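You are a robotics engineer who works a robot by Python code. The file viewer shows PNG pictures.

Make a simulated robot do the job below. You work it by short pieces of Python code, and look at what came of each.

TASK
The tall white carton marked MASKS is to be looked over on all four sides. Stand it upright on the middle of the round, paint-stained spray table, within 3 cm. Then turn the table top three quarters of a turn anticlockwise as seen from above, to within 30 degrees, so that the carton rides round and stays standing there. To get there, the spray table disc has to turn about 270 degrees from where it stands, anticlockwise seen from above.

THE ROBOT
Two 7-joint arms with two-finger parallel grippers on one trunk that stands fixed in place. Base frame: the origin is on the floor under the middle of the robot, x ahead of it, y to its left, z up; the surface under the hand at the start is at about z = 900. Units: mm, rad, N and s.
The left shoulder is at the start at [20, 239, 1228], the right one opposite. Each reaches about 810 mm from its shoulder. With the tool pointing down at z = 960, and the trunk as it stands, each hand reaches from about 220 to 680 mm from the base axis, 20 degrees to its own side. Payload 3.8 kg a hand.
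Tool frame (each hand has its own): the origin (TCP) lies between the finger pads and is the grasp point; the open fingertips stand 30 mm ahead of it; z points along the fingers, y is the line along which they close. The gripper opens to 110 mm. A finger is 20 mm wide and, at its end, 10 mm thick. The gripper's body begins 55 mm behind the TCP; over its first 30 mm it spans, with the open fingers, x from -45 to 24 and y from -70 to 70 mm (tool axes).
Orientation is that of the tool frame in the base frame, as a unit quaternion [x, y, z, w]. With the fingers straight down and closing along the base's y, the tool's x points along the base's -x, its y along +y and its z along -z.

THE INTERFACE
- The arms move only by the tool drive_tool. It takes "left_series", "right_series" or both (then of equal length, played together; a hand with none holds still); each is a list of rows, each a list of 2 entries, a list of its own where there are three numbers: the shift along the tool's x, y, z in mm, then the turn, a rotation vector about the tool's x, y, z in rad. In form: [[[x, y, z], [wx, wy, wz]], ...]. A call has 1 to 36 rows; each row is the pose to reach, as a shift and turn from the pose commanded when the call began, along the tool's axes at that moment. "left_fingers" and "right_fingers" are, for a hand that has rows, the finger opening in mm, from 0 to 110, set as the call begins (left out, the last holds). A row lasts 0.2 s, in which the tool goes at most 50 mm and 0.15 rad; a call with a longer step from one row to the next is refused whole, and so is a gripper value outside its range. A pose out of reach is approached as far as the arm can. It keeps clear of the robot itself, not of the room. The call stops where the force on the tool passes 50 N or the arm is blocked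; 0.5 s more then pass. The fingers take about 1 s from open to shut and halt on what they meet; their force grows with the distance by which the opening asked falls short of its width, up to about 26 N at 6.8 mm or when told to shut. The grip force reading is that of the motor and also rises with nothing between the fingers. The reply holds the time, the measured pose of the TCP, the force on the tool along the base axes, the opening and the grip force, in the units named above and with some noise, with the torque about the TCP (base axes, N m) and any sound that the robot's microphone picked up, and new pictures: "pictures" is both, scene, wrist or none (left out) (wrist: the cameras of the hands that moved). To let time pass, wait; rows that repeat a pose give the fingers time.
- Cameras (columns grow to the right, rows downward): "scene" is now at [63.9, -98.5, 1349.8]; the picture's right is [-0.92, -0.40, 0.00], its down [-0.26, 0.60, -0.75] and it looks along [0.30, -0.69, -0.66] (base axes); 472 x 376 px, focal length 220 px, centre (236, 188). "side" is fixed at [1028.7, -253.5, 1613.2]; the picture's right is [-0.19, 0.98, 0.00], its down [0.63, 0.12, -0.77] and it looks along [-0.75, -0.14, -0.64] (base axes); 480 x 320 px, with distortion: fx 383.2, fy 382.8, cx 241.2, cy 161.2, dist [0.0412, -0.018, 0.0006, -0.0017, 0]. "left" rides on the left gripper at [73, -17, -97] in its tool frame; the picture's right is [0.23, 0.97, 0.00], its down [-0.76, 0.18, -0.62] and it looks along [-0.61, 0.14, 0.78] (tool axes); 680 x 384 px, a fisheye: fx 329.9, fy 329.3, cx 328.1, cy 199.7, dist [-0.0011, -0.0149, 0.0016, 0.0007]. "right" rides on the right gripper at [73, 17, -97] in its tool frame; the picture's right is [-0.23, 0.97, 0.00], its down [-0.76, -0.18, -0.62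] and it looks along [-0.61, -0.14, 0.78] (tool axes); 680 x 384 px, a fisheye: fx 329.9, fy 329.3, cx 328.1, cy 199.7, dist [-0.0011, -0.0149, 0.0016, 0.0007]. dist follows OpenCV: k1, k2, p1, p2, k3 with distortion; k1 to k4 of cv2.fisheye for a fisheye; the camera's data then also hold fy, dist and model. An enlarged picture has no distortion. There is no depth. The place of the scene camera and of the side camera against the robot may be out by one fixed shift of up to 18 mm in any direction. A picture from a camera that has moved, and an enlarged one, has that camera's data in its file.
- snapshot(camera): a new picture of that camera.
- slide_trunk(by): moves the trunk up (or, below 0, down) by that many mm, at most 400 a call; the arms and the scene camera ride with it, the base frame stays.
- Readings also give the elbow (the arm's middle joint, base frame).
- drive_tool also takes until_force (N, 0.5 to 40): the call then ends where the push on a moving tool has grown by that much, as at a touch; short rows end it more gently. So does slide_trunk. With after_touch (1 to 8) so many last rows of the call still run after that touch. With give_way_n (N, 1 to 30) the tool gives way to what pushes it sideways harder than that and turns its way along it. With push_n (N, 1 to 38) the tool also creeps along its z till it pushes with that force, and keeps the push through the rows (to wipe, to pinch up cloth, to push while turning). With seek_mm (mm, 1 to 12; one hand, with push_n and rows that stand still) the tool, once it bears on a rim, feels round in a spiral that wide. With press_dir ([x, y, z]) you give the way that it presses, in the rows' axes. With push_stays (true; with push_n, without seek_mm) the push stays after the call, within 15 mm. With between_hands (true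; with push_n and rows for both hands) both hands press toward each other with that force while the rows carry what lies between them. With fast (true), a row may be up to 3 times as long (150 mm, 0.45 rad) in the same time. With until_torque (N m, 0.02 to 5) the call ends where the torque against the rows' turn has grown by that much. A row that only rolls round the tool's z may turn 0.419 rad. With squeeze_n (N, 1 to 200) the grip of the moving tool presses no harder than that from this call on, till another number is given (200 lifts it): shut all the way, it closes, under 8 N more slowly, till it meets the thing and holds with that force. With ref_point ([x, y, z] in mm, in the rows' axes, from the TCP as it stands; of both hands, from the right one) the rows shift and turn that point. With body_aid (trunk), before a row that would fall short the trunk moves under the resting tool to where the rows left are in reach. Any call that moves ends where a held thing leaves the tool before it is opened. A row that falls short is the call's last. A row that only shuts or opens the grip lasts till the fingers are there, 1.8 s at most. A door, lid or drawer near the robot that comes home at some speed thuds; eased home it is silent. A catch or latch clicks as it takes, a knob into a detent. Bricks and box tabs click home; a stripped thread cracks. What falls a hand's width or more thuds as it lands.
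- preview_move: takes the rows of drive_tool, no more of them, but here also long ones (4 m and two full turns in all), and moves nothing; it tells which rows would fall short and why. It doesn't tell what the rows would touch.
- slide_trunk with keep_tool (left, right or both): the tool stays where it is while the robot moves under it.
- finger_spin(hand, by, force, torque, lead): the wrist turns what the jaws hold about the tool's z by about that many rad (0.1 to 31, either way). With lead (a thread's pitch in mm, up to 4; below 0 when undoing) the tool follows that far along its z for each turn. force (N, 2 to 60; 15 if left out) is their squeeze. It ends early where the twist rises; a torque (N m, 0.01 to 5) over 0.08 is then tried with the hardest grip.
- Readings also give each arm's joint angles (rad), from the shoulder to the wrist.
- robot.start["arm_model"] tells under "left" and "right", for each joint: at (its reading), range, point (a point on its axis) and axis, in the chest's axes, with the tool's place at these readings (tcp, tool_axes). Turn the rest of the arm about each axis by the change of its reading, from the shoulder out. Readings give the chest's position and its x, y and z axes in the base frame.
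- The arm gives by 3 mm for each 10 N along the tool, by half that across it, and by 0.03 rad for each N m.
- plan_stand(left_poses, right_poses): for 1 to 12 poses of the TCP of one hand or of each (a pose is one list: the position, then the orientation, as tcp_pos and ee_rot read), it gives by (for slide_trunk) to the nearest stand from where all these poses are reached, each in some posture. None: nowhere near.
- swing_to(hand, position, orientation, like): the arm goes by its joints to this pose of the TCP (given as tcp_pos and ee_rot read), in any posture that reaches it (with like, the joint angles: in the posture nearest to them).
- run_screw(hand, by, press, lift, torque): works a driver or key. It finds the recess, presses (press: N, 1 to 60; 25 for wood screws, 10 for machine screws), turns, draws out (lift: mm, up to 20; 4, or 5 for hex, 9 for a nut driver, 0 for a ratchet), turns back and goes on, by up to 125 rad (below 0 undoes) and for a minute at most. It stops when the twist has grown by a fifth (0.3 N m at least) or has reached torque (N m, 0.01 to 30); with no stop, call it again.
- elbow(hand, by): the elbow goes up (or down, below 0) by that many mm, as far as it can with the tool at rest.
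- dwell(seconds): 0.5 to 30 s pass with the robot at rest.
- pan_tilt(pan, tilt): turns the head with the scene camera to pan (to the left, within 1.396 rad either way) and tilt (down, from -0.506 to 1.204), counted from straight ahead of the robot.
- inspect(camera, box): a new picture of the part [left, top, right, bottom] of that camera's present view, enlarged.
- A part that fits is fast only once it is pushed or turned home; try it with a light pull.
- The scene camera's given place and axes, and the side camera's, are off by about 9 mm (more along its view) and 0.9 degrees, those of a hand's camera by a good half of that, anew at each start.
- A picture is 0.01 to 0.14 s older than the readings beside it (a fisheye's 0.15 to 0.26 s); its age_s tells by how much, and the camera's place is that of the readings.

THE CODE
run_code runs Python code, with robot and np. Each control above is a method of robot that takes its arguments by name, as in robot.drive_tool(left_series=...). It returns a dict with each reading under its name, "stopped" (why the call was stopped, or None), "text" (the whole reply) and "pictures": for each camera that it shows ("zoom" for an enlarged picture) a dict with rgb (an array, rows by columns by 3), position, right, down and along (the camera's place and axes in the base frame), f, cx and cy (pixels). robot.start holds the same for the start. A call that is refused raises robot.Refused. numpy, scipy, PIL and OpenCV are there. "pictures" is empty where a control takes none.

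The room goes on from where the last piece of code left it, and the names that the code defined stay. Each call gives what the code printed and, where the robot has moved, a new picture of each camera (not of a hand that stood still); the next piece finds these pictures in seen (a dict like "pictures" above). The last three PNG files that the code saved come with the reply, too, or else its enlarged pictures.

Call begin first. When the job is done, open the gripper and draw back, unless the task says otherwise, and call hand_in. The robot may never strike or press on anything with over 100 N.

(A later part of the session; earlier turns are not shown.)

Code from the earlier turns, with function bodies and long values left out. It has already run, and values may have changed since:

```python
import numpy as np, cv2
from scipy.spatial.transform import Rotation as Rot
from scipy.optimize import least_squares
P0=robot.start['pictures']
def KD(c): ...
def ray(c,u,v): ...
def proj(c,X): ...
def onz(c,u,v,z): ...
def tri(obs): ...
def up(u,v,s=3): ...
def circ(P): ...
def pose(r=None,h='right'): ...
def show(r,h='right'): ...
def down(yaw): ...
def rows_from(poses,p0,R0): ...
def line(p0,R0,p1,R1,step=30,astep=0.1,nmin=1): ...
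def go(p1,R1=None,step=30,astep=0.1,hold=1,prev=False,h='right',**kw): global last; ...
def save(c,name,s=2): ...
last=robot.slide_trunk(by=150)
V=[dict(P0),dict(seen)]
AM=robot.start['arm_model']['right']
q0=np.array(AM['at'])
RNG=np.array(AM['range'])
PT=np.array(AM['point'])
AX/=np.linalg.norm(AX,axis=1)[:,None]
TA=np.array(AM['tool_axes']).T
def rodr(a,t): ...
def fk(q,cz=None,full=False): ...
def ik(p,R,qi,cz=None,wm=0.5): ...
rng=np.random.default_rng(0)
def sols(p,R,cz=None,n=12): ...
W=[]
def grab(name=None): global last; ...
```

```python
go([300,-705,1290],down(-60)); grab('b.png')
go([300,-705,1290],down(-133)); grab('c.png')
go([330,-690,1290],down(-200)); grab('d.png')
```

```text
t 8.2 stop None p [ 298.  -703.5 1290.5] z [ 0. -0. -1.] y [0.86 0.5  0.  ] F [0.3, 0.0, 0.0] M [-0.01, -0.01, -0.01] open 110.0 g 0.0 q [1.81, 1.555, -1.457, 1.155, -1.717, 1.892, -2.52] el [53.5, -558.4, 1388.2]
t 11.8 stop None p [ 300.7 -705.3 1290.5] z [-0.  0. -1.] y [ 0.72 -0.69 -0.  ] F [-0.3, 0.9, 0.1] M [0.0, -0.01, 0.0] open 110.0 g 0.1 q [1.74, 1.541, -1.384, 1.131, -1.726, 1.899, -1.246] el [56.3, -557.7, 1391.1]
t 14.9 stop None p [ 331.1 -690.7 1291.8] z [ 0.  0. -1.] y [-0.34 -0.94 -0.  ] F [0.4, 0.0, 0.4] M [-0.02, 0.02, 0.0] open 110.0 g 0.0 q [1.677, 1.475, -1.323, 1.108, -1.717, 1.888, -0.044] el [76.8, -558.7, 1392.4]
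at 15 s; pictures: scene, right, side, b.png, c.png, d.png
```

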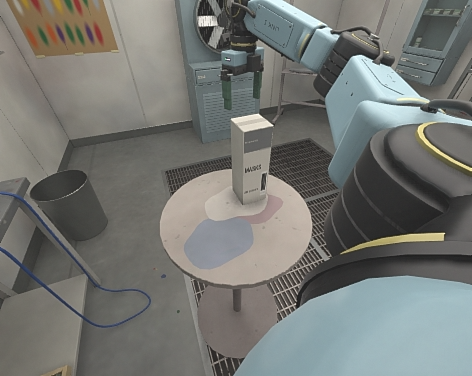

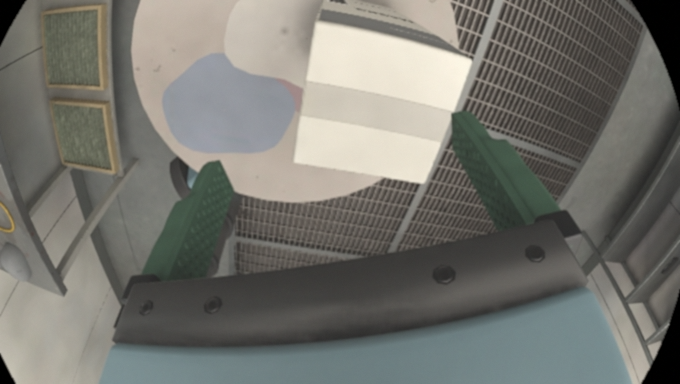

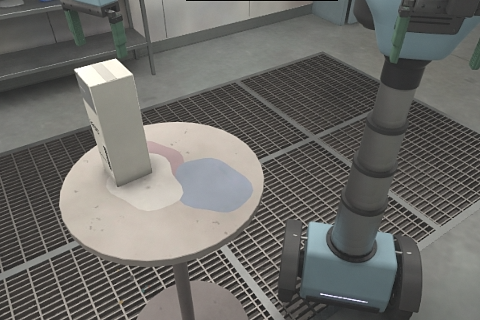

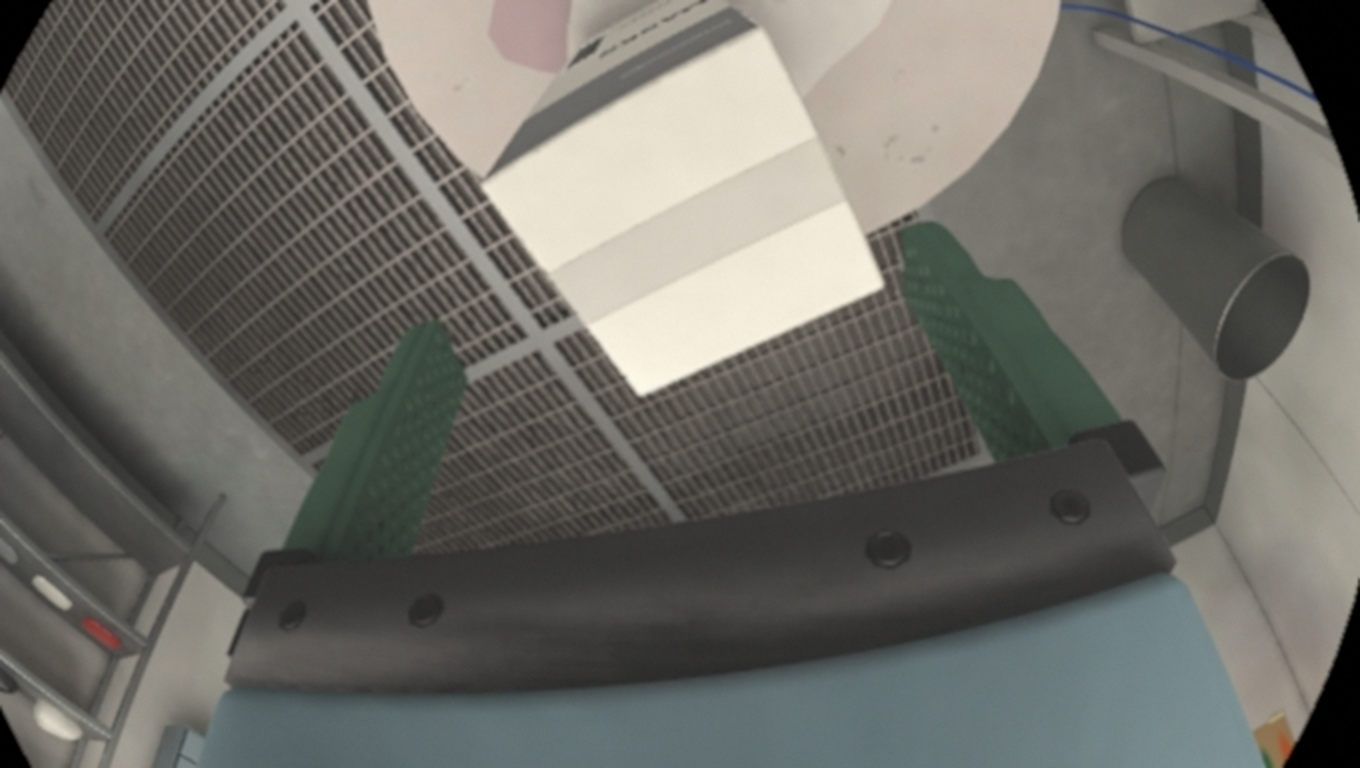

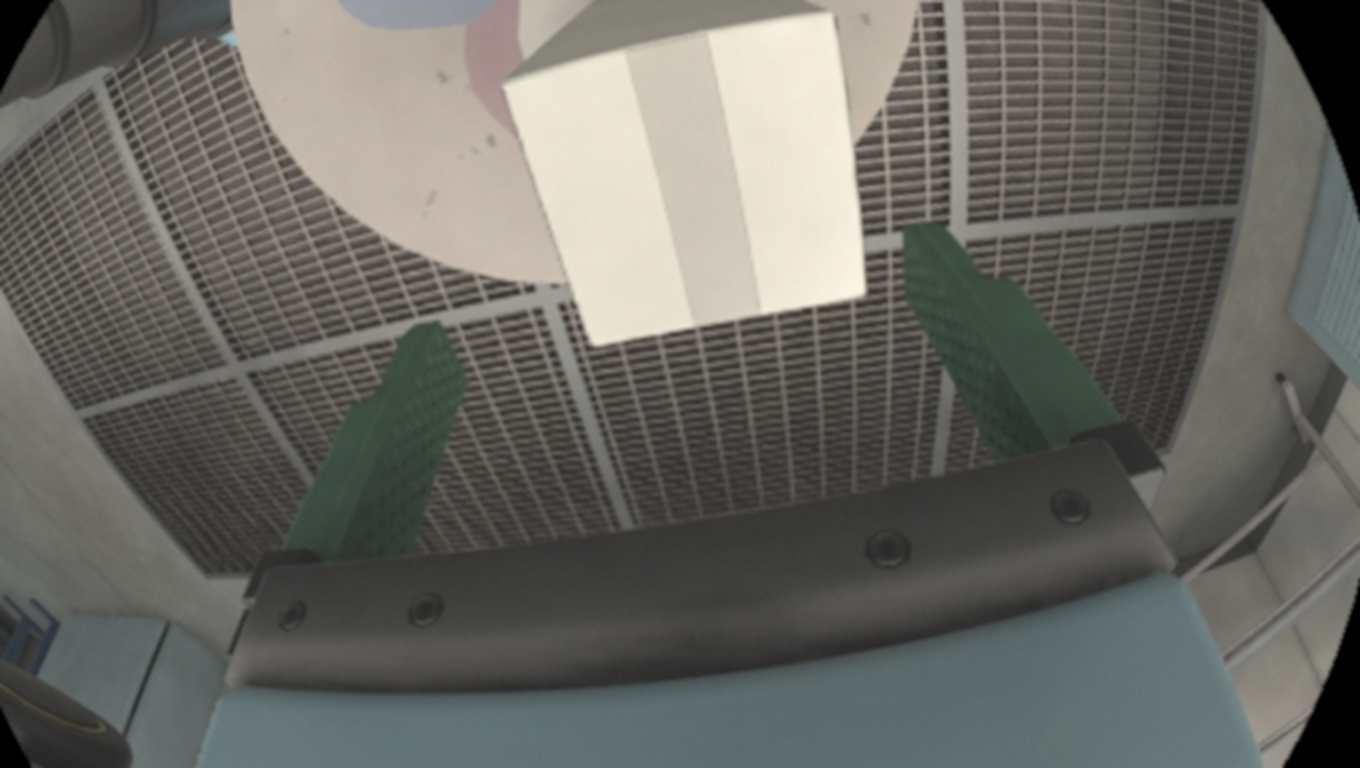

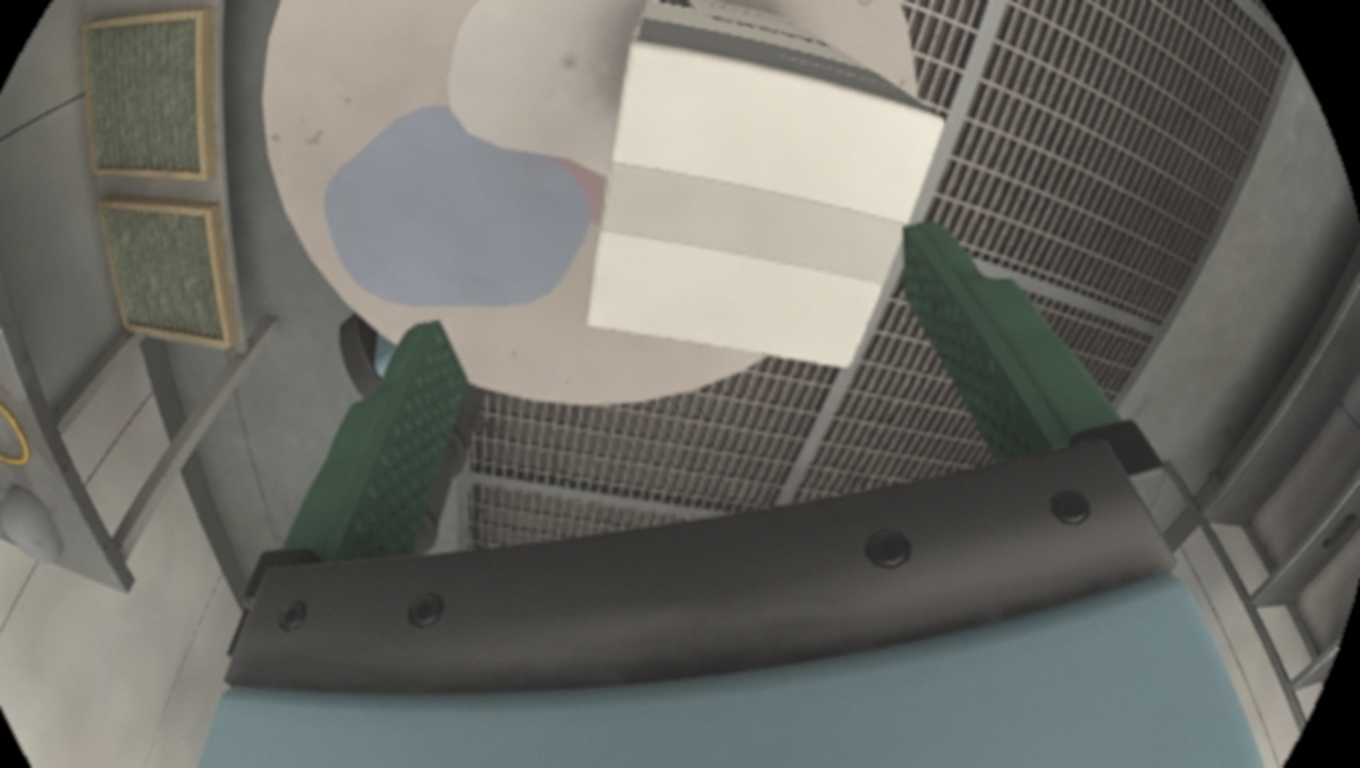

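```python
views=[(robot.start,P0['right'])]+W
obs=[{'A':(140,497),'B':(133,376),'C':(4,308),'D':(22,432),'Bb':(348,160),'s1':(386,214),'s2':(689,261)},
{'B':(779,403),'C':(598,495),'Bb':(721,176),'s1':(789,175),'s3':(605,63),'s4':(557,127)},
{'B':(760,27),'C':(483,182),'D':(642,397),'A':(883,287)},
{'B':(504,84),'A':(832,12),'D':(865,294),'C':(595,346),'s3':(442,76),'s4':(490,141)},
{'A':(634,42),'D':(945,119),'C':(849,367),'B':(589,323),'s1':(569,62),'s2':(276,137)}]
rims=[[(146,100),(156,20),(738,125),(720,230),(650,340),(520,403),(360,396),(270,352)],
[(410,90),(425,190),(470,275),(560,355),(1045,100),(1030,190),(990,262),(870,361)],
[(372,10),(400,80),(450,150),(1060,10),(1030,100),(950,186)],
[(230,10),(250,95),(320,190),(420,256),(540,286),(915,20),(880,110)],
[(262,100),(285,220),(350,312),(520,398),(620,404),(740,366),(905,25)]]
def corr(r,c,x):
    p,R=pose(r);M=R.as_matrix();dR=M@Rot.from_rotvec(x[3:6]).as_matrix()@M.T
    d=dict(c);d['position']=c['position']+M@x[:3]
    for k in('right','down','along'):d[k]=dR@c[k]
    return d
names=['A','B','C','D','Bb','s1','s2','s3','s4']
X0=np.array([tri([(c,*up(*o[n],2)) for (r,c),o in zip(views,obs) if n in o])[0] for n in names]);print(X0)
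def res(x):
    X=x[10:].reshape(-1,3);out=[x[:3]/4,x[3:6]/0.008]
    for (r,c),o,rm in zip(views,obs,rims):
        d=corr(r,c,x)
        for n in o: out.append((proj(d,X[names.index(n)])[0]-up(*o[n],2))/1.0)
        out.append(np.array([np.linalg.norm(onz(d,*up(*p,2),x[9])[:2]-x[6:8])-x[8] for p in rm])/3)
    out.append((X[4:,2]-x[9])/0.5); out.append((X[:4,2]-X[:4,2].mean())/0.5); out.append((X[4,:2]-X[1,:2])/1)
    return np.concatenate(out)
s=least_squares(res,np.r_[np.zeros(6),300,-600,270,900,X0.ravel()],loss='soft_l1',x_scale='jac')
xc=s.x;print(xc[:3],np.degrees(xc[3:6]),'disc',xc[6:10]);X=xc[10:].reshape(-1,3);print(X);print(np.sqrt(np.mean(s.fun**2)),np.abs(s.fun).max())
for a,b in ((0,1),(1,2),(2,3),(3,0)):
    d=X[b]-X[a];print(a,b,np.linalg.norm(d),np.degrees(np.arctan2(d[1],d[0])))
print(X[:4].mean(0))
```

```text
[[ 380.35 -711.86 1192.05]
 [ 309.11 -644.79 1190.09]
 [ 243.35 -715.82 1192.36]
 [ 314.09 -781.69 1195.76]
 [ 311.87 -645.52  890.59]
 [ 366.36 -632.16  890.61]
 [ 475.53 -395.53  888.07]
 [ 203.75 -573.44  890.19]
 [ 175.63 -631.97  891.19]]
[ 3.84 -2.4  -0.52] [-0.06 -0.45  0.23] disc [ 318.98 -600.38  268.56  895.17]
[[ 379.49 -711.24 1192.31]
 [ 307.61 -643.73 1191.84]
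 [ 240.79 -714.58 1192.32]
 [ 312.37 -782.81 1192.49]
 [ 308.28 -644.39  895.25]
 [ 365.23 -632.29  895.16]
 [ 474.88 -398.39  895.12]
 [ 202.99 -572.95  895.16]
 [ 174.51 -630.98  895.18]]
0.6393268372020272 2.116370465985407
0 1 98.61851054362869 136.79500962109427
1 2 97.39572444969355 -133.32249797481998
2 3 98.88654586872092 -43.627016146375055
3 0 98.12286451831376 46.8339054780872
[ 310.06 -713.09 1192.24]
at 15 s; pictures: none, as the robot has not moved
```

```python
CC=X[:4].mean(0).copy(); DC=xc[6:8].copy(); DR=xc[8]; DZ=xc[9]; Xs=X.copy()
Rg=down(-133.3)
go([310,-713,1280],Rg)
go([310,-713,1240],Rg,step=15,hold=2); c=grab('a.png')
d=corr(last,c,xc); print(proj(d,X[:4])*2)
p,R=pose(); print(R.inv().apply(X[:4]-p))
```

```text
t 18.4 stop None p [ 308.  -712.4 1279.2] z [ 0. -0. -1.] y [ 0.73 -0.69  0.  ] F [0.4, -0.8, -0.3] M [-0.02, 0.02, -0.01] open 110.0 g 0.1 q [1.618, 1.522, -1.29, 1.086, -1.73, 1.857, -1.274] el [66.4, -563.1, 1391.8]
t 19.5 stop None p [ 310.7 -714.4 1238.8] z [-0. -0. -1.] y [ 0.73 -0.69  0.  ] F [0.2, -1.3, -0.2] M [0.01, -0.01, 0.0] open 110.0 g 0.2 q [1.525, 1.545, -1.342, 1.107, -1.658, 1.733, -1.258] el [55.5, -560.6, 1382.4]
[[835.34  47.54]
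 [412.21 151.18]
 [543.64 450.74]
 [869.47 391.97]]
[[ 49.75  47.65  46.45]
 [ 49.35 -50.97  46.65]
 [-48.04 -50.77  46.5 ]
 [-48.37  48.11  46.61]]
at 20 s; pictures: scene, right, side, a.png
```

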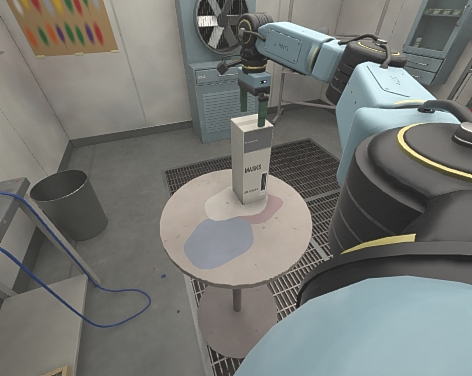

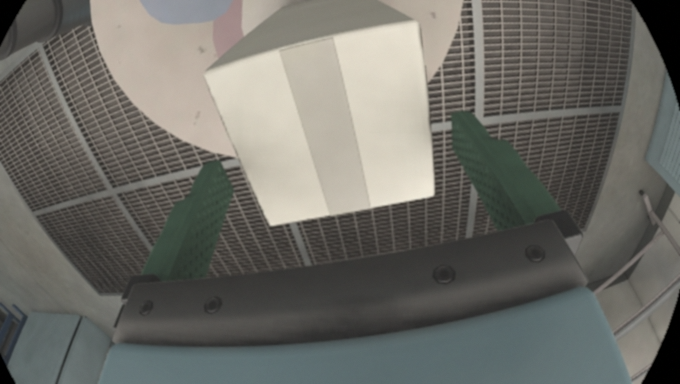

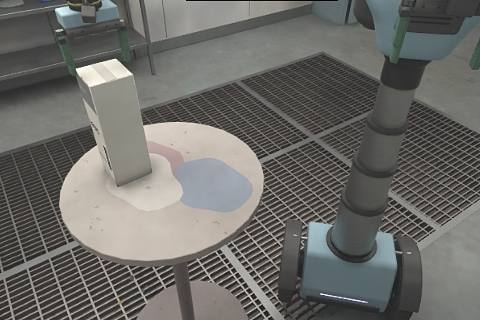

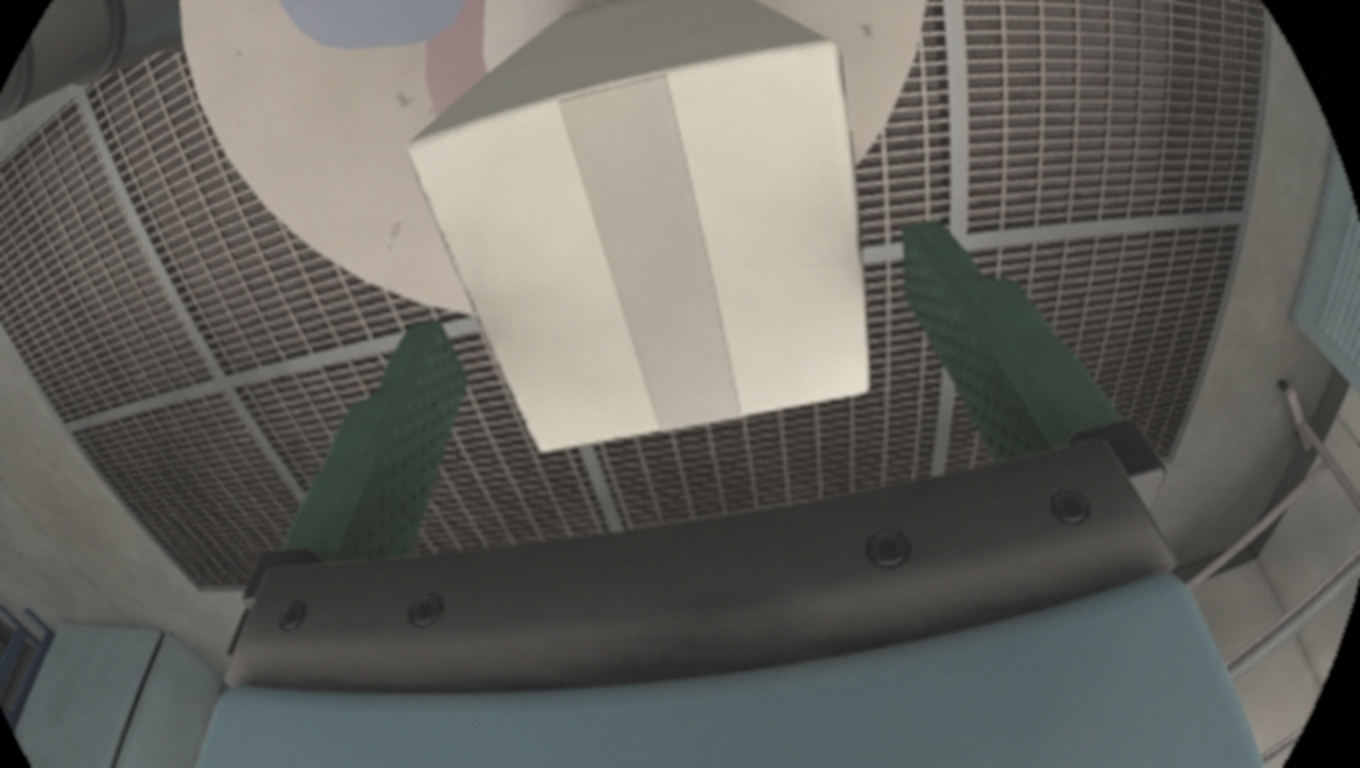

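```python
print(proj(d,[p+R.apply(v) for v in ([10,55,30],[-10,55,30],[10,-55,30],[-10,-55,30])])*2)
go([310,-713,1205],Rg,step=5,until_force=3,pictures='wrist')
p,R=pose(); print(R.inv().apply(X[:4]-p))
```

```text
[[906.01 231.22]
 [908.54 306.47]
 [439.1  327.57]
 [470.62 391.44]]
t 22.0 stop None p [ 309.6 -711.9 1206.5] z [ 0.  0. -1.] y [ 0.73 -0.68  0.  ] F [0.8, -0.4, 0.1] M [-0.03, 0.0, 0.02] open 110.0 g 0.0 q [1.452, 1.562, -1.389, 1.131, -1.597, 1.627, -1.251] el [51.4, -560.7, 1383.4]
[[ 48.22  50.6   14.19]
 [ 48.44 -48.01  14.66]
 [-48.96 -48.43  14.18]
 [-49.91  50.45  14.01]]
at 22 s; pictures: scene, right, side
```

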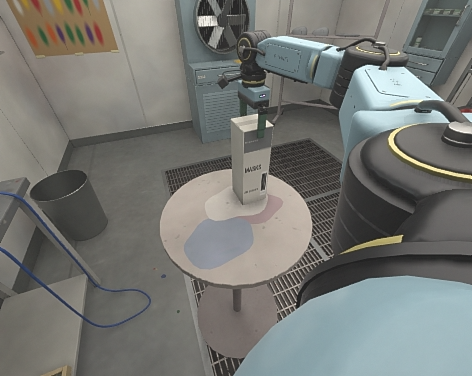

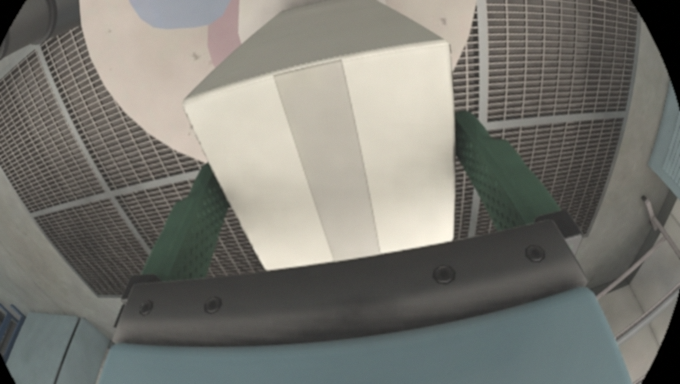

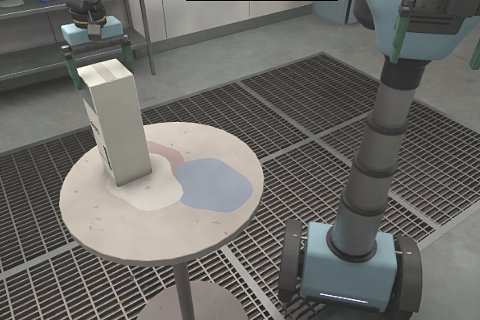

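```python
def rel(rows,**kw):
    global last
    last=robot.drive_tool(right_series=rows,**kw); show(last); return last
Z=[[0,0,0],[0,0,0]]
rel([[[0,0,5*i],[0,0,0]] for i in range(1,9)],until_force=3)
if last['stopped'] is None:
    rel([Z]*4); F0=np.array(last['right_ft_force'])
    rel([Z]*8,right_fingers=80,squeeze_n=14,pictures='both'); print(last['text'])
```

```text
t 24.0 stop None p [ 309.7 -711.1 1166.5] z [ 0.  0. -1.] y [ 0.73 -0.68  0.  ] F [-0.4, 0.4, -0.6] M [0.0, -0.03, 0.04] open 110.0 g 0.0 q [1.368, 1.56, -1.445, 1.131, -1.539, 1.503, -1.25] el [55.5, -559.4, 1375.3]
t 24.9 stop None p [ 309.5 -711.3 1167. ] z [ 0.  0. -1.] y [ 0.73 -0.68  0.  ] F [0.0, -0.6, 0.3] M [-0.03, -0.02, 0.02] open 110.0 g 0.0 q [1.37, 1.56, -1.443, 1.131, -1.539, 1.504, -1.25] el [55.5, -559.4, 1375.3]
t 27.3 stop None p [ 309.6 -711.4 1167. ] z [ 0.  0. -1.] y [ 0.73 -0.68 -0.  ] F [0.0, -0.9, 0.5] M [-0.04, -0.09, -0.03] open 99.1 g 12.3 q [1.368, 1.56, -1.443, 1.127, -1.538, 1.504, -1.253] el [55.5, -559.4, 1375.3]
time: 27.3
left_tcp_pos: [417.6, -60.3, 1361.1]
left_ee_rot: [-0.001, 1.0, 0.0, 0.0]
left_ft_force: [0.3, 0.9, -0.7]
left_mean force: [-0.22, -0.01, -0.05]
left_moment: [0.03, 0.02, 0.02]
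left_opening: 110.1
left_grasp_force: 0.0
left_joint angles: [1.676, -0.044, -1.134, 1.316, 1.567, -2.014, 1.384]
left_elbow: [337.7, 196.4, 1426.2]
right_tcp_pos: [309.6, -711.4, 1167.0]
right_ee_rot: [0.917, 0.398, 0.001, -0.001]
right_ft_force: [0.0, -0.9, 0.5]
right_mean force: [-0.11, -0.22, 0.2]
right_moment: [-0.04, -0.09, -0.03]
right_opening: 99.1
right_grasp_force: 12.3
right_joint angles: [1.368, 1.56, -1.443, 1.127, -1.538, 1.504, -1.253]
right_elbow: [55.5, -559.4, 1375.3]
right joints allow a turn about the tool's z of: [4.189, -1.745]
trunk travel left (down, up): [-475.0, 95.0]
chest position: [-0.1, 0.0, 1378.5]
chest axes: [[1.0, 0.0, 0.0], [0.0, 1.0, 0.0], [0.0, 0.0, 1.0]]
head pan, tilt: [-1.161, 0.717]
at 27 s; pictures: scene, right, side
```

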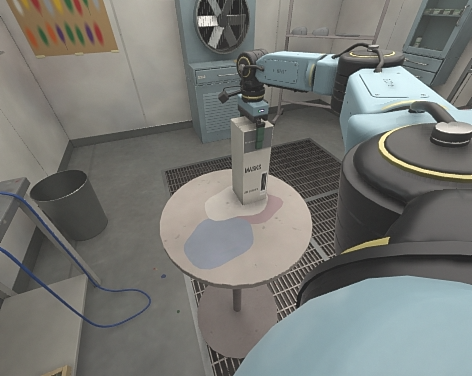

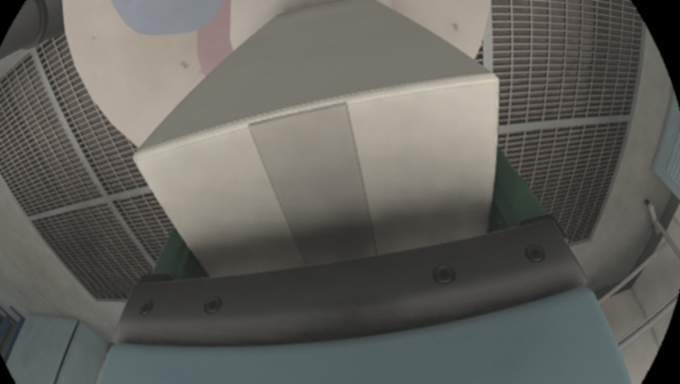

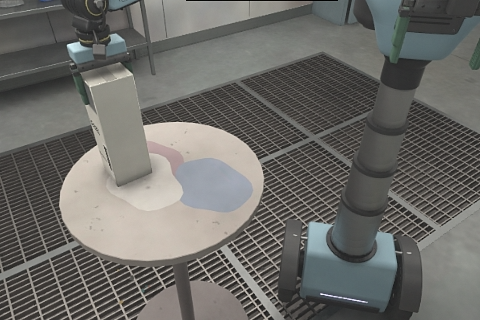

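```python
pg,Rgg=pose()
rel([[[0,0,-z],[0,0,0]] for z in (2,5,9,14,19,23,25)]+[[[0,0,-25],[0,0,0]]]*4,pictures='both'); print(last.get('right_mean force'))
```

```text
t 29.6 stop None p [ 311.5 -711.5 1190.9] z [-0.  0. -1.] y [ 0.73 -0.68 -0.  ] F [-1.2, -0.6, -2.4] M [-0.02, -0.02, -0.01] open 99.1 g 13.2 q [1.405, 1.562, -1.393, 1.131, -1.574, 1.585, -1.25] el [51.7, -564.0, 1379.8]
[0.28, 0.01, -2.5]
at 30 s; pictures: scene, right, side
```

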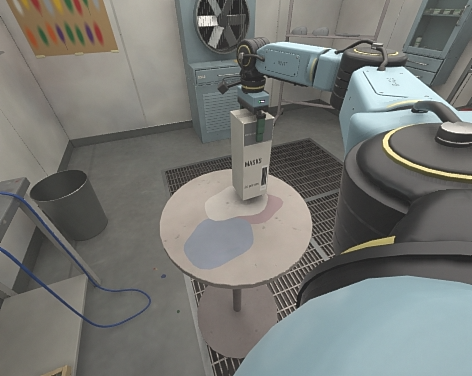

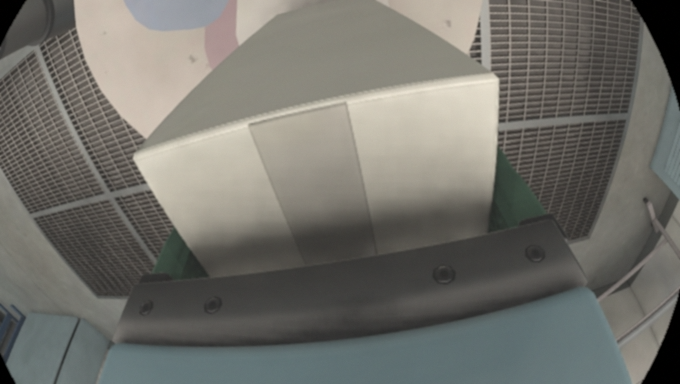

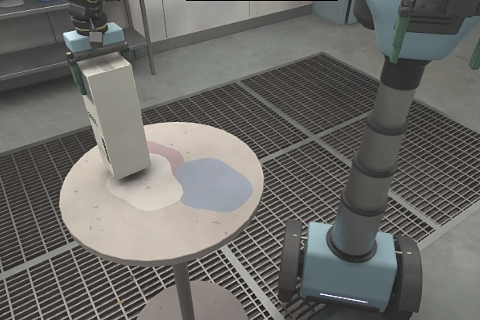

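```python
go([DC[0],DC[1]+0.5,1191],Rgg,step=10,hold=3)
p,R=pose()
go([DC[0],DC[1]+0.5,1175],Rgg,step=5,hold=3)
rel([[[0,0,1.5*i],[0,0,0]] for i in range(1,10)],until_force=2.5,pictures='both')
print(robot.dwell(seconds=1)['right_mean force'])
```

```text
t 32.7 stop None p [ 317.5 -599.7 1192.2] z [-0.  0. -1.] y [ 0.73 -0.68 -0.  ] F [0.1, 0.7, -2.8] M [-0.03, -0.01, 0.01] open 99.1 g 12.2 q [1.358, 1.66, -1.37, 1.628, -1.548, 1.56, -0.848] el [19.9, -562.3, 1387.2]
t 34.2 stop None p [ 319.5 -599.8 1174.3] z [-0.  0. -1.] y [ 0.73 -0.68 -0.  ] F [0.0, 0.3, -2.5] M [-0.01, 0.04, -0.02] open 99.1 g 12.6 q [1.328, 1.653, -1.396, 1.621, -1.55, 1.506, -0.85] el [25.2, -561.4, 1383.8]
t 36.2 stop stopped in row 8 (right hand): the force on the tool changed by as much as was asked; the commanded pose now lies on the row's line, as far along as the tool got p [ 320.4 -600.  1166.1] z [-0.  0. -1.] y [ 0.73 -0.68 -0.  ] F [-0.2, 0.1, -3.9] M [0.02, -0.05, 0.02] open 99.1 g 12.4 q [1.316, 1.653, -1.405, 1.621, -1.55, 1.484, -0.85] el [25.2, -561.4, 1383.8]
[-0.15, -0.14, -2.68]
at 37 s; pictures: scene, right, side
```

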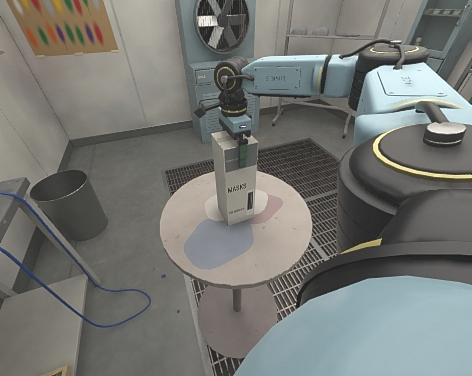

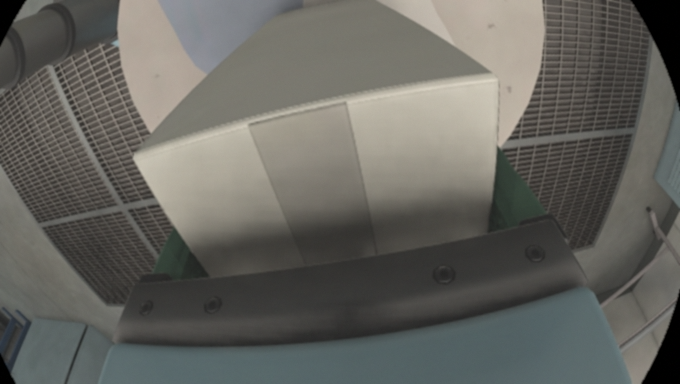

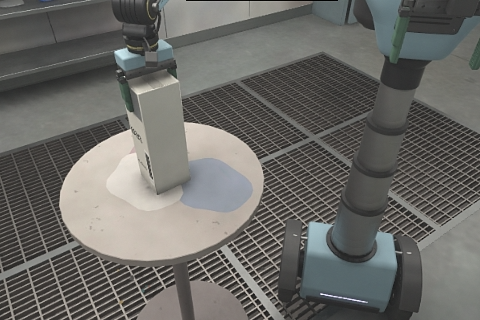

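```python
for i in range(5):
    rel([[[0,0,0.7],[0,0,0]]]*4); f=last['right_mean force']; print(f)
    if f[2]>-0.6: break
```

```text
t 38.1 stop None p [ 320.4 -600.  1166.1] z [-0.  0. -1.] y [ 0.73 -0.68 -0.  ] F [-1.0, -0.5, -0.6] M [0.02, -0.03, 0.02] open 99.1 g 11.8 q [1.314, 1.653, -1.405, 1.62, -1.55, 1.482, -0.85] el [25.2, -561.4, 1383.8]
[-0.41, -0.24, -0.35]
at 38 s; pictures: scene, side
```

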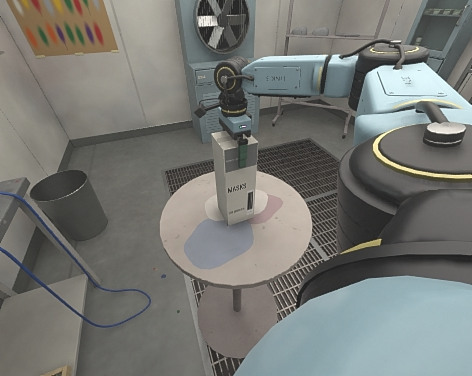

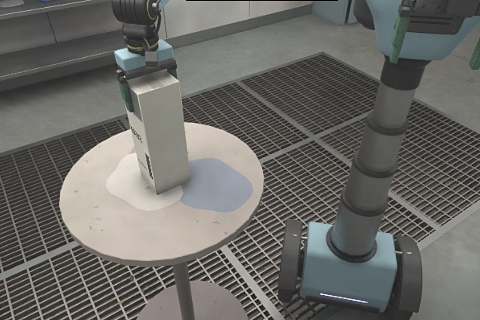

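```python
rel([Z]*5,right_fingers=110)
rel([[[0,0,-z],[0,0,0]] for z in (3,8,15,23,32,42,52,62,75,90,105,115,115)],pictures='both'); c=grab('a.png')
```

```text
t 39.7 stop None p [ 320.8 -600.1 1165.8] z [-0.  0. -1.] y [ 0.73 -0.68 -0.  ] F [-0.5, 0.1, 0.0] M [0.01, 0.0, -0.02] open 109.9 g 0.0 q [1.314, 1.651, -1.405, 1.62, -1.55, 1.482, -0.85] el [25.2, -561.4, 1383.8]
t 42.6 stop None p [ 319.3 -601.3 1281.5] z [-0.  0. -1.] y [ 0.73 -0.68 -0.  ] F [1.1, -0.1, 0.3] M [-0.05, 0.02, 0.02] open 109.9 g 0.0 q [1.436, 1.616, -1.159, 1.578, -1.559, 1.85, -0.853] el [33.4, -560.3, 1390.1]
at 43 s; pictures: scene, right, side, a.png
```

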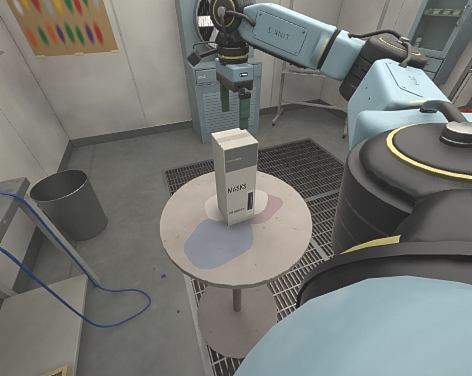

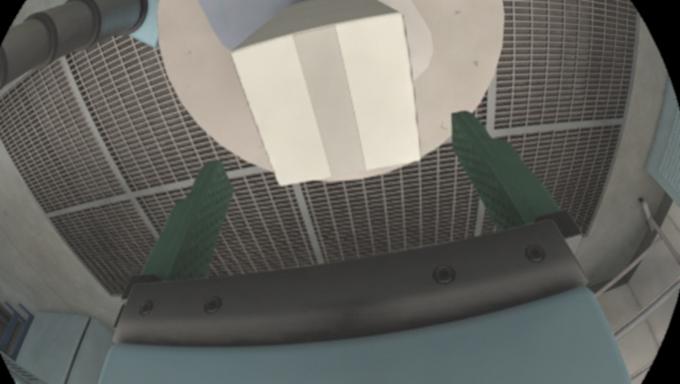

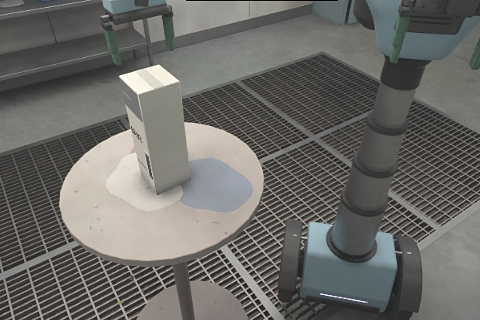

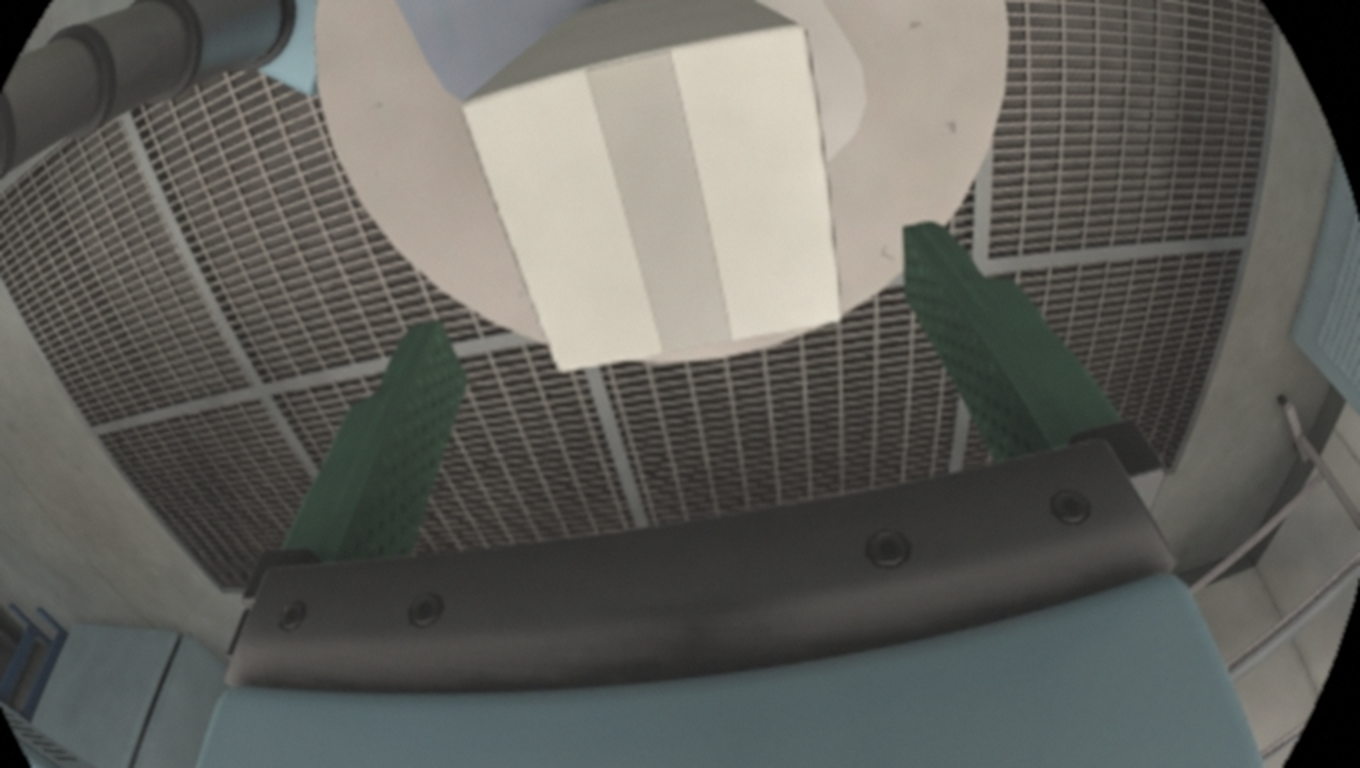

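```python
d=corr(last,c,xc)
top=np.array([onz(d,*up(*p,2),1192) for p in [(803,27),(464,104),(561,371),(840,318)]]);print(top,top.mean(0))
print(circ([onz(d,*up(*p,2),DZ) for p in [(317,40),(340,165),(400,260),(500,330),(690,361),(780,345),(880,291),(980,170),(1008,40)]]))
V0side=seen['side']; V0scene=seen['scene']
def rimpose(th,r=265,z=886,s=1):
    t=np.radians(th);e=np.array([np.cos(t),np.sin(t),0]);zz=-e;yy=np.array([0,0,s*1.]);xx=np.cross(yy,zz)
    return np.r_[DC,z]+r*e,Rot.from_matrix(np.stack([xx,yy,zz],1))
for cz in (1228,1378):
  for s_ in (1,-1):
    print('cz',cz,'s',s_)
    for th in (70,100,130,160,190):
        p,R=rimpose(th,s=s_)
        for q,m,i in sols(p,R,cz,n=5): print('  ',th,i,q,round(m,2),fk(q,cz,full=True)[2][3])
```

```text
[[ 387.51 -597.1  1192.  ]
 [ 316.85 -529.73 1192.  ]
 [ 248.63 -600.7  1192.  ]
 [ 320.36 -668.1  1192.  ]] [ 318.34 -598.91 1192.  ]
(array([ 315.56, -600.6 ,  267.35]), np.float64(3.307134296103584))
cz 1228 s 1
   70 1 [ 0.46 -0.24  0.22  1.    1.3   1.87  0.16] 0.14 [ 184.4  -167.58  958.33]
   130 3 [2.48 2.26 2.4  2.17 1.77 1.9  0.47] 0.1 [ -97.58 -475.54 1041.04]
   130 4 [ 2.51  2.24  2.37  2.17 -1.35 -1.93 -2.66] 0.08 [ -91.61 -478.61 1041.29]
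   160 1 [-0.98 -0.14  0.86  1.86 -0.36  0.75  2.48] 0.17 [-236.84 -217.39 1032.05]
   160 2 [-0.63  1.39 -1.26  1.86  1.71  1.98  1.21] 0.02 [ -24.01 -550.61 1152.71]
   160 3 [2.3  1.77 2.12 1.86 1.67 1.94 1.2 ] 0.07 [ -36.47 -549.54 1156.76]
   160 4 [-0.41 -0.37  1.51  1.86  2.   -1.2  -0.1 ] 0.04 [-103.91 -150.95  942.08]
   190 1 [-0.53  0.42  1.4   0.96  2.14 -1.72 -0.24] 0.29 [-118.14 -395.89  980.89]
cz 1228 s -1
   70 1 [ 0.47 -0.29  0.32  1.    1.21  1.81 -2.97] 0.04 [ 186.16 -154.93  963.08]
   70 2 [ 0.45 -0.21  0.16  1.   -1.79 -1.9   0.15] 0.11 [ 183.8  -175.21  956.06]
   100 1 [-0.31 -0.03 -0.24  1.87 -1.67 -1.62 -0.01] 0.37 [ -49.92 -221.2   912.36]
   130 1 [ 2.49  2.25  2.39  2.17 -1.36 -1.91  0.48] 0.1 [ -95.48 -476.62 1041.1 ]
   130 2 [-0.74  0.82 -0.64  2.17 -1.41 -1.82  0.46] 0.19 [-118.48 -463.23 1040.16]
   160 2 [-0.62  1.39 -1.28  1.86 -1.43 -1.99  1.21] 0.02 [ -23.25 -550.64 1152.4 ]
   190 0 [ 2.18  2.51 -2.44  0.96 -0.1   1.47 -0.64] 0.06 [-170.79 -445.61 1067.82]
   190 2 [-0.64  0.44  1.24  0.96 -0.8   1.63 -0.32] 0.38 [-138.72 -402.19  997.92]
   190 4 [-0.67  0.45  1.19  0.96  2.4  -1.61  2.8 ] 0.2 [-144.25 -404.84 1003.77]
cz 1378 s 1
   130 1 [-0.46  0.6  -0.81  1.51 -1.36 -1.74 -2.33] 0.27 [ -85.08 -402.46 1119.16]
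   130 3 [-0.66  0.32 -0.34  1.51  1.43  1.39  0.8 ] 0.49 [-146.86 -331.37 1116.44]
   160 0 [-0.31  0.95 -1.48  1.18 -1.32 -1.85 -1.72] 0.16 [ -42.14 -483.38 1175.15]
   160 2 [ 2.6   2.24  2.08  1.18 -1.55 -1.7  -1.74] 0.31 [ -80.82 -476.15 1182.23]
   160 4 [-0.12 -0.16  1.81  1.18  1.76 -1.55 -0.52] 0.24 [ -25.15 -214.86 1058.29]
cz 1378 s -1
   100 2 [-0.07  0.13 -0.53  1.2  -1.32 -1.85  0.53] 0.16 [  21.74 -266.89 1055.46]
   130 1 [-0.67 -0.2   0.28  1.51  0.71  0.89 -2.05] 0.2 [-155.92 -181.45 1112.31]
   130 3 [-0.6   0.45 -0.52  1.51 -1.57 -1.53  0.79] 0.48 [-125.71 -364.39 1117.57]
   160 0 [-0.35  0.94 -1.4   1.18  1.78  1.83 -1.72] 0.18 [ -48.65 -482.79 1176.54]
   160 3 [-0.13 -0.16  1.8   1.18  1.77 -1.54  2.62] 0.24 [ -26.89 -214.51 1058.57]
at 43 s; pictures: none, as the robot has not moved
```

```python
seeds={(-1,'a'):[-0.6,0.45,-0.52,1.51,-1.57,-1.53,0.79],(1,'b'):[-0.66,0.32,-0.34,1.51,1.43,1.39,0.8]}
for cz in (1290,1330,1378):
  for (s_,nm),qs in seeds.items():
    print('cz',cz,s_,nm)
    out={}
    for rngs in (range(130,80,-10),range(140,200,10)):
        q=np.array(qs)
        for th in rngs:
            q,e,m=ik(*rimpose(th,s=s_),q,cz); q2,e2,m2=ik(*rimpose(th,r=325,s=s_),q,cz); out[th]=(q,round(e,1),round(m,2),round(e2,1),round(m2,2),fk(q,cz,full=True)[2][3])
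    for th in sorted(out): print('  ',th,*out[th])
```

```text
cz 1290 -1 a
   90 [-0.04 -0.12 -0.15  1.41 -1.66 -1.74  0.19] 0.0 0.27 0.0 0.16 [  36.37 -196.92  969.37]
   100 [-0.27 -0.03 -0.23  1.63 -1.66 -1.63  0.19] 0.0 0.37 0.0 0.28 [ -38.21 -220.8   972.02]
   110 [-0.48  0.07 -0.27  1.79 -1.65 -1.51  0.26] 0.0 0.47 0.0 0.39 [-104.33 -254.61  991.48]
   120 [-0.67  0.22 -0.29  1.89 -1.64 -1.42  0.39] 0.0 0.48 0.0 0.44 [-155.62 -301.28 1025.28]
   130 [-0.82  0.46 -0.35  1.92 -1.61 -1.45  0.57] 0.0 0.33 0.0 0.29 [-175.18 -374.1  1069.95]
   140 [-0.86  0.81 -0.55  1.88 -1.52 -1.62  0.79] 0.0 0.29 0.0 0.23 [-141.27 -460.5  1117.75]
   150 [-0.79  1.06 -0.83  1.78 -1.47 -1.76  1.03] 0.0 0.25 0.0 0.19 [ -91.87 -509.3  1151.65]
   160 [-0.71  1.18 -1.05  1.62 -1.49 -1.82  1.25] 0.0 0.19 0.0 0.12 [ -63.08 -527.7  1169.75]
   170 [-0.67  1.22 -1.13  1.39 -1.57 -1.83  1.48] 0.0 0.18 0.0 0.1 [ -54.83 -532.27 1175.53]
   180 [-0.67  1.18 -1.09  1.07 -1.71 -1.81  1.73] 0.0 0.19 0.0 0.12 [ -60.23 -526.86 1165.85]
   190 [-0.53  1.   -1.    0.49 -1.95 -1.86  2.11] 0.0 0.15 15.1 0.02 [ -65.13 -497.16 1114.41]
cz 1290 1 b
   90 [-0.04 -0.14 -0.12  1.41  1.45  1.71  0.19] 0.0 0.26 0.0 0.19 [  35.54 -190.55  970.23]
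   100 [-0.28 -0.06 -0.21  1.63  1.46  1.6   0.2 ] 0.0 0.34 0.0 0.27 [ -39.6  -213.86  972.74]
   110 [-0.49  0.04 -0.24  1.79  1.47  1.48  0.26] 0.0 0.45 0.0 0.38 [-106.59 -245.92  992.09]
   120 [-0.69  0.18 -0.25  1.89  1.46  1.38  0.39] 0.0 0.46 0.0 0.43 [-160.12 -288.22 1025.54]
   130 [-0.85  0.36 -0.26  1.92  1.46  1.33  0.58] 0.0 0.3 0.0 0.26 [-190.46 -346.58 1068.83]
   140 [-0.94  0.69 -0.39  1.88  1.53  1.48  0.79] 0.0 0.21 0.0 0.2 [-171.24 -434.59 1117.02]
   150 [-0.9   1.   -0.66  1.78  1.6   1.67  1.02] 0.0 0.25 0.0 0.21 [-114.66 -499.91 1153.93]
   160 [-0.75  1.17 -0.98  1.62  1.63  1.8   1.25] 0.0 0.21 0.0 0.13 [ -68.88 -526.5  1171.02]
   170 [-0.7   1.21 -1.08  1.39  1.55  1.81  1.48] 0.0 0.2 0.0 0.12 [ -58.43 -531.71 1176.5 ]
   180 [-0.72  1.17 -1.    1.07  1.39  1.79  1.73] 0.0 0.22 0.0 0.17 [ -66.69 -525.57 1167.23]
   190 [-0.65  0.93 -0.46  0.49  0.77  1.76  2.17] 0.0 0.24 15.1 0.07 [ -83.47 -488.49 1111.75]
cz 1330 -1 a
   90 [ 0.01 -0.12 -0.14  1.21 -1.63 -1.74  0.34] 0.0 0.27 0.0 0.16 [  51.99 -197.21 1010.51]
   100 [-0.22 -0.04 -0.22  1.45 -1.64 -1.63  0.33] 0.0 0.36 0.0 0.27 [ -23.82 -219.91 1009.77]
   110 [-0.43  0.07 -0.27  1.62 -1.65 -1.52  0.39] 0.0 0.47 0.0 0.38 [ -89.11 -252.09 1025.46]
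   120 [-0.61  0.2  -0.3   1.71 -1.66 -1.43  0.5 ] 0.0 0.54 0.0 0.47 [-139.45 -295.39 1053.96]
   130 [-0.74  0.42 -0.37  1.75 -1.64 -1.43  0.67] 0.0 0.41 0.0 0.35 [-162.4  -359.61 1091.34]
   140 [-0.8   0.69 -0.53  1.71 -1.58 -1.53  0.86] 0.0 0.35 0.0 0.29 [-147.36 -432.04 1131.32]
   150 [-0.77  0.91 -0.74  1.61 -1.55 -1.64  1.08] 0.0 0.36 0.0 0.29 [-113.25 -481.44 1162.08]
   160 [-0.71  1.04 -0.93  1.44 -1.57 -1.71  1.31] 0.0 0.3 0.0 0.23 [ -86.74 -504.18 1178.32]
   170 [-0.67  1.06 -1.    1.19 -1.67 -1.72  1.54] 0.0 0.29 0.0 0.21 [ -78.41 -508.6  1180.5 ]
   180 [-0.61  1.   -0.97  0.81 -1.85 -1.74  1.84] 0.0 0.27 0.0 0.17 [ -78.43 -496.51 1160.52]
   190 [-0.39  0.83 -1.02  0.19 -2.01 -1.86  2.22] 17.3 0.15 37.5 0.07 [ -55.99 -460.59 1106.7 ]
cz 1330 1 b
   90 [ 0.01 -0.14 -0.1   1.21  1.47  1.71  0.34] 0.0 0.26 0.0 0.18 [  51.11 -189.86 1011.47]
   100 [-0.23 -0.07 -0.19  1.45  1.47  1.6   0.33] 0.0 0.34 0.0 0.26 [ -25.35 -212.04 1010.54]
   110 [-0.44  0.03 -0.24  1.62  1.46  1.49  0.39] 0.0 0.43 0.0 0.37 [ -91.65 -242.23 1026.11]
   120 [-0.63  0.15 -0.25  1.71  1.44  1.38  0.51] 0.0 0.53 0.0 0.48 [-144.38 -280.78 1054.24]
   130 [-0.78  0.31 -0.25  1.75  1.41  1.31  0.68] 0.0 0.37 0.0 0.33 [-177.48 -330.21 1090.27]
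   140 [-0.86  0.59 -0.39  1.71  1.47  1.42  0.87] 0.0 0.29 0.0 0.24 [-169.57 -409.06 1130.25]
   150 [-0.84  0.86 -0.61  1.61  1.52  1.57  1.08] 0.0 0.31 0.0 0.25 [-131.52 -471.06 1162.89]
   160 [-0.78  1.   -0.8   1.44  1.51  1.65  1.31] 0.0 0.35 0.0 0.27 [-100.62 -499.17 1180.06]
   170 [-0.73  1.04 -0.89  1.19  1.42  1.68  1.55] 0.0 0.32 0.0 0.26 [ -88.17 -505.63 1181.92]
   180 [-0.73  0.93 -0.64  0.81  1.07  1.64  1.87] 0.0 0.36 0.0 0.26 [-100.08 -487.19 1160.57]
   190 [-0.44  0.81 -0.55  0.19  0.7   1.82  2.25] 17.3 0.16 37.5 0.11 [ -56.06 -460.56 1106.7 ]
cz 1378 -1 a
   90 [ 0.11 -0.12 -0.13  0.91 -1.58 -1.75  0.55] 0.0 0.26 0.0 0.15 [  83.78 -197.63 1063.26]
   100 [-0.14 -0.04 -0.23  1.2  -1.61 -1.65  0.5 ] 0.0 0.36 0.0 0.26 [   2.37 -218.1  1055.38]
   110 [-0.35  0.05 -0.28  1.38 -1.64 -1.54  0.54] 0.0 0.46 0.0 0.37 [ -63.87 -247.95 1065.42]
   120 [-0.52  0.18 -0.32  1.48 -1.67 -1.45  0.65] 0.0 0.56 0.0 0.46 [-114.34 -287.2  1087.42]
   130 [-0.64  0.35 -0.39  1.51 -1.68 -1.42  0.79] 0.0 0.51 0.0 0.45 [-142.2  -340.02 1116.71]
   140 [-0.71  0.56 -0.51  1.47 -1.66 -1.47  0.98] 0.0 0.45 0.0 0.38 [-142.24 -398.56 1147.82]
   150 [-0.7   0.75 -0.68  1.36 -1.65 -1.54  1.18] 0.0 0.45 0.0 0.37 [-123.41 -443.82 1172.52]
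   160 [-0.65  0.85 -0.83  1.18 -1.69 -1.6   1.41] 0.0 0.41 0.0 0.33 [-103.46 -466.92 1184.24]
   170 [-0.59  0.86 -0.9   0.88 -1.81 -1.64  1.67] 0.0 0.37 0.0 0.28 [ -91.12 -467.7  1177.79]
   180 [-0.37  0.69 -1.    0.19 -1.95 -1.78  2.11] 6.2 0.16 21.2 0.15 [ -60.41 -424.57 1125.31]
   190 [-0.36  0.79 -1.07  0.19 -1.99 -1.79  2.17] 46.4 0.16 65.7 0.14 [ -53.4  -449.4  1143.29]
cz 1378 1 b
   90 [ 0.11 -0.15 -0.06  0.91  1.49  1.71  0.55] 0.0 0.25 0.0 0.17 [  82.76 -188.6  1064.37]
   100 [-0.15 -0.08 -0.17  1.2   1.48  1.61  0.51] 0.0 0.32 0.0 0.25 [   0.57 -208.86 1056.21]
   110 [-0.36  0.01 -0.23  1.38  1.45  1.5   0.55] 0.0 0.42 0.0 0.35 [ -66.81 -236.62 1066.09]
   120 [-0.54  0.12 -0.25  1.48  1.4   1.39  0.65] 0.0 0.52 0.0 0.46 [-119.75 -270.96 1087.72]
   130 [-0.68  0.25 -0.25  1.51  1.34  1.31  0.81] 0.0 0.47 0.0 0.42 [-155.42 -311.63 1115.8 ]
   140 [-0.77  0.42 -0.3   1.47  1.31  1.31  1.  ] 0.0 0.38 0.0 0.32 [-167.92 -363.02 1145.44]
   150 [-0.8   0.62 -0.43  1.36  1.31  1.39  1.21] 0.0 0.35 0.0 0.3 [-153.69 -417.36 1171.18]
   160 [-0.78  0.74 -0.51  1.18  1.23  1.45  1.44] 0.0 0.37 0.0 0.31 [-136.48 -445.3  1183.85]
   170 [-0.73  0.73 -0.43  0.88  0.97  1.48  1.75] 0.0 0.42 0.0 0.38 [-125.98 -444.6  1175.11]
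   180 [-0.42  0.64 -0.27  0.19  0.5   1.72  2.16] 6.2 0.16 21.2 0.16 [ -60.52 -424.53 1125.32]
   190 [-0.42  0.74 -0.31  0.19  0.44  1.74  2.22] 46.3 0.16 65.6 0.15 [ -53.47 -449.38 1143.3 ]
at 43 s; pictures: none, as the robot has not moved
```

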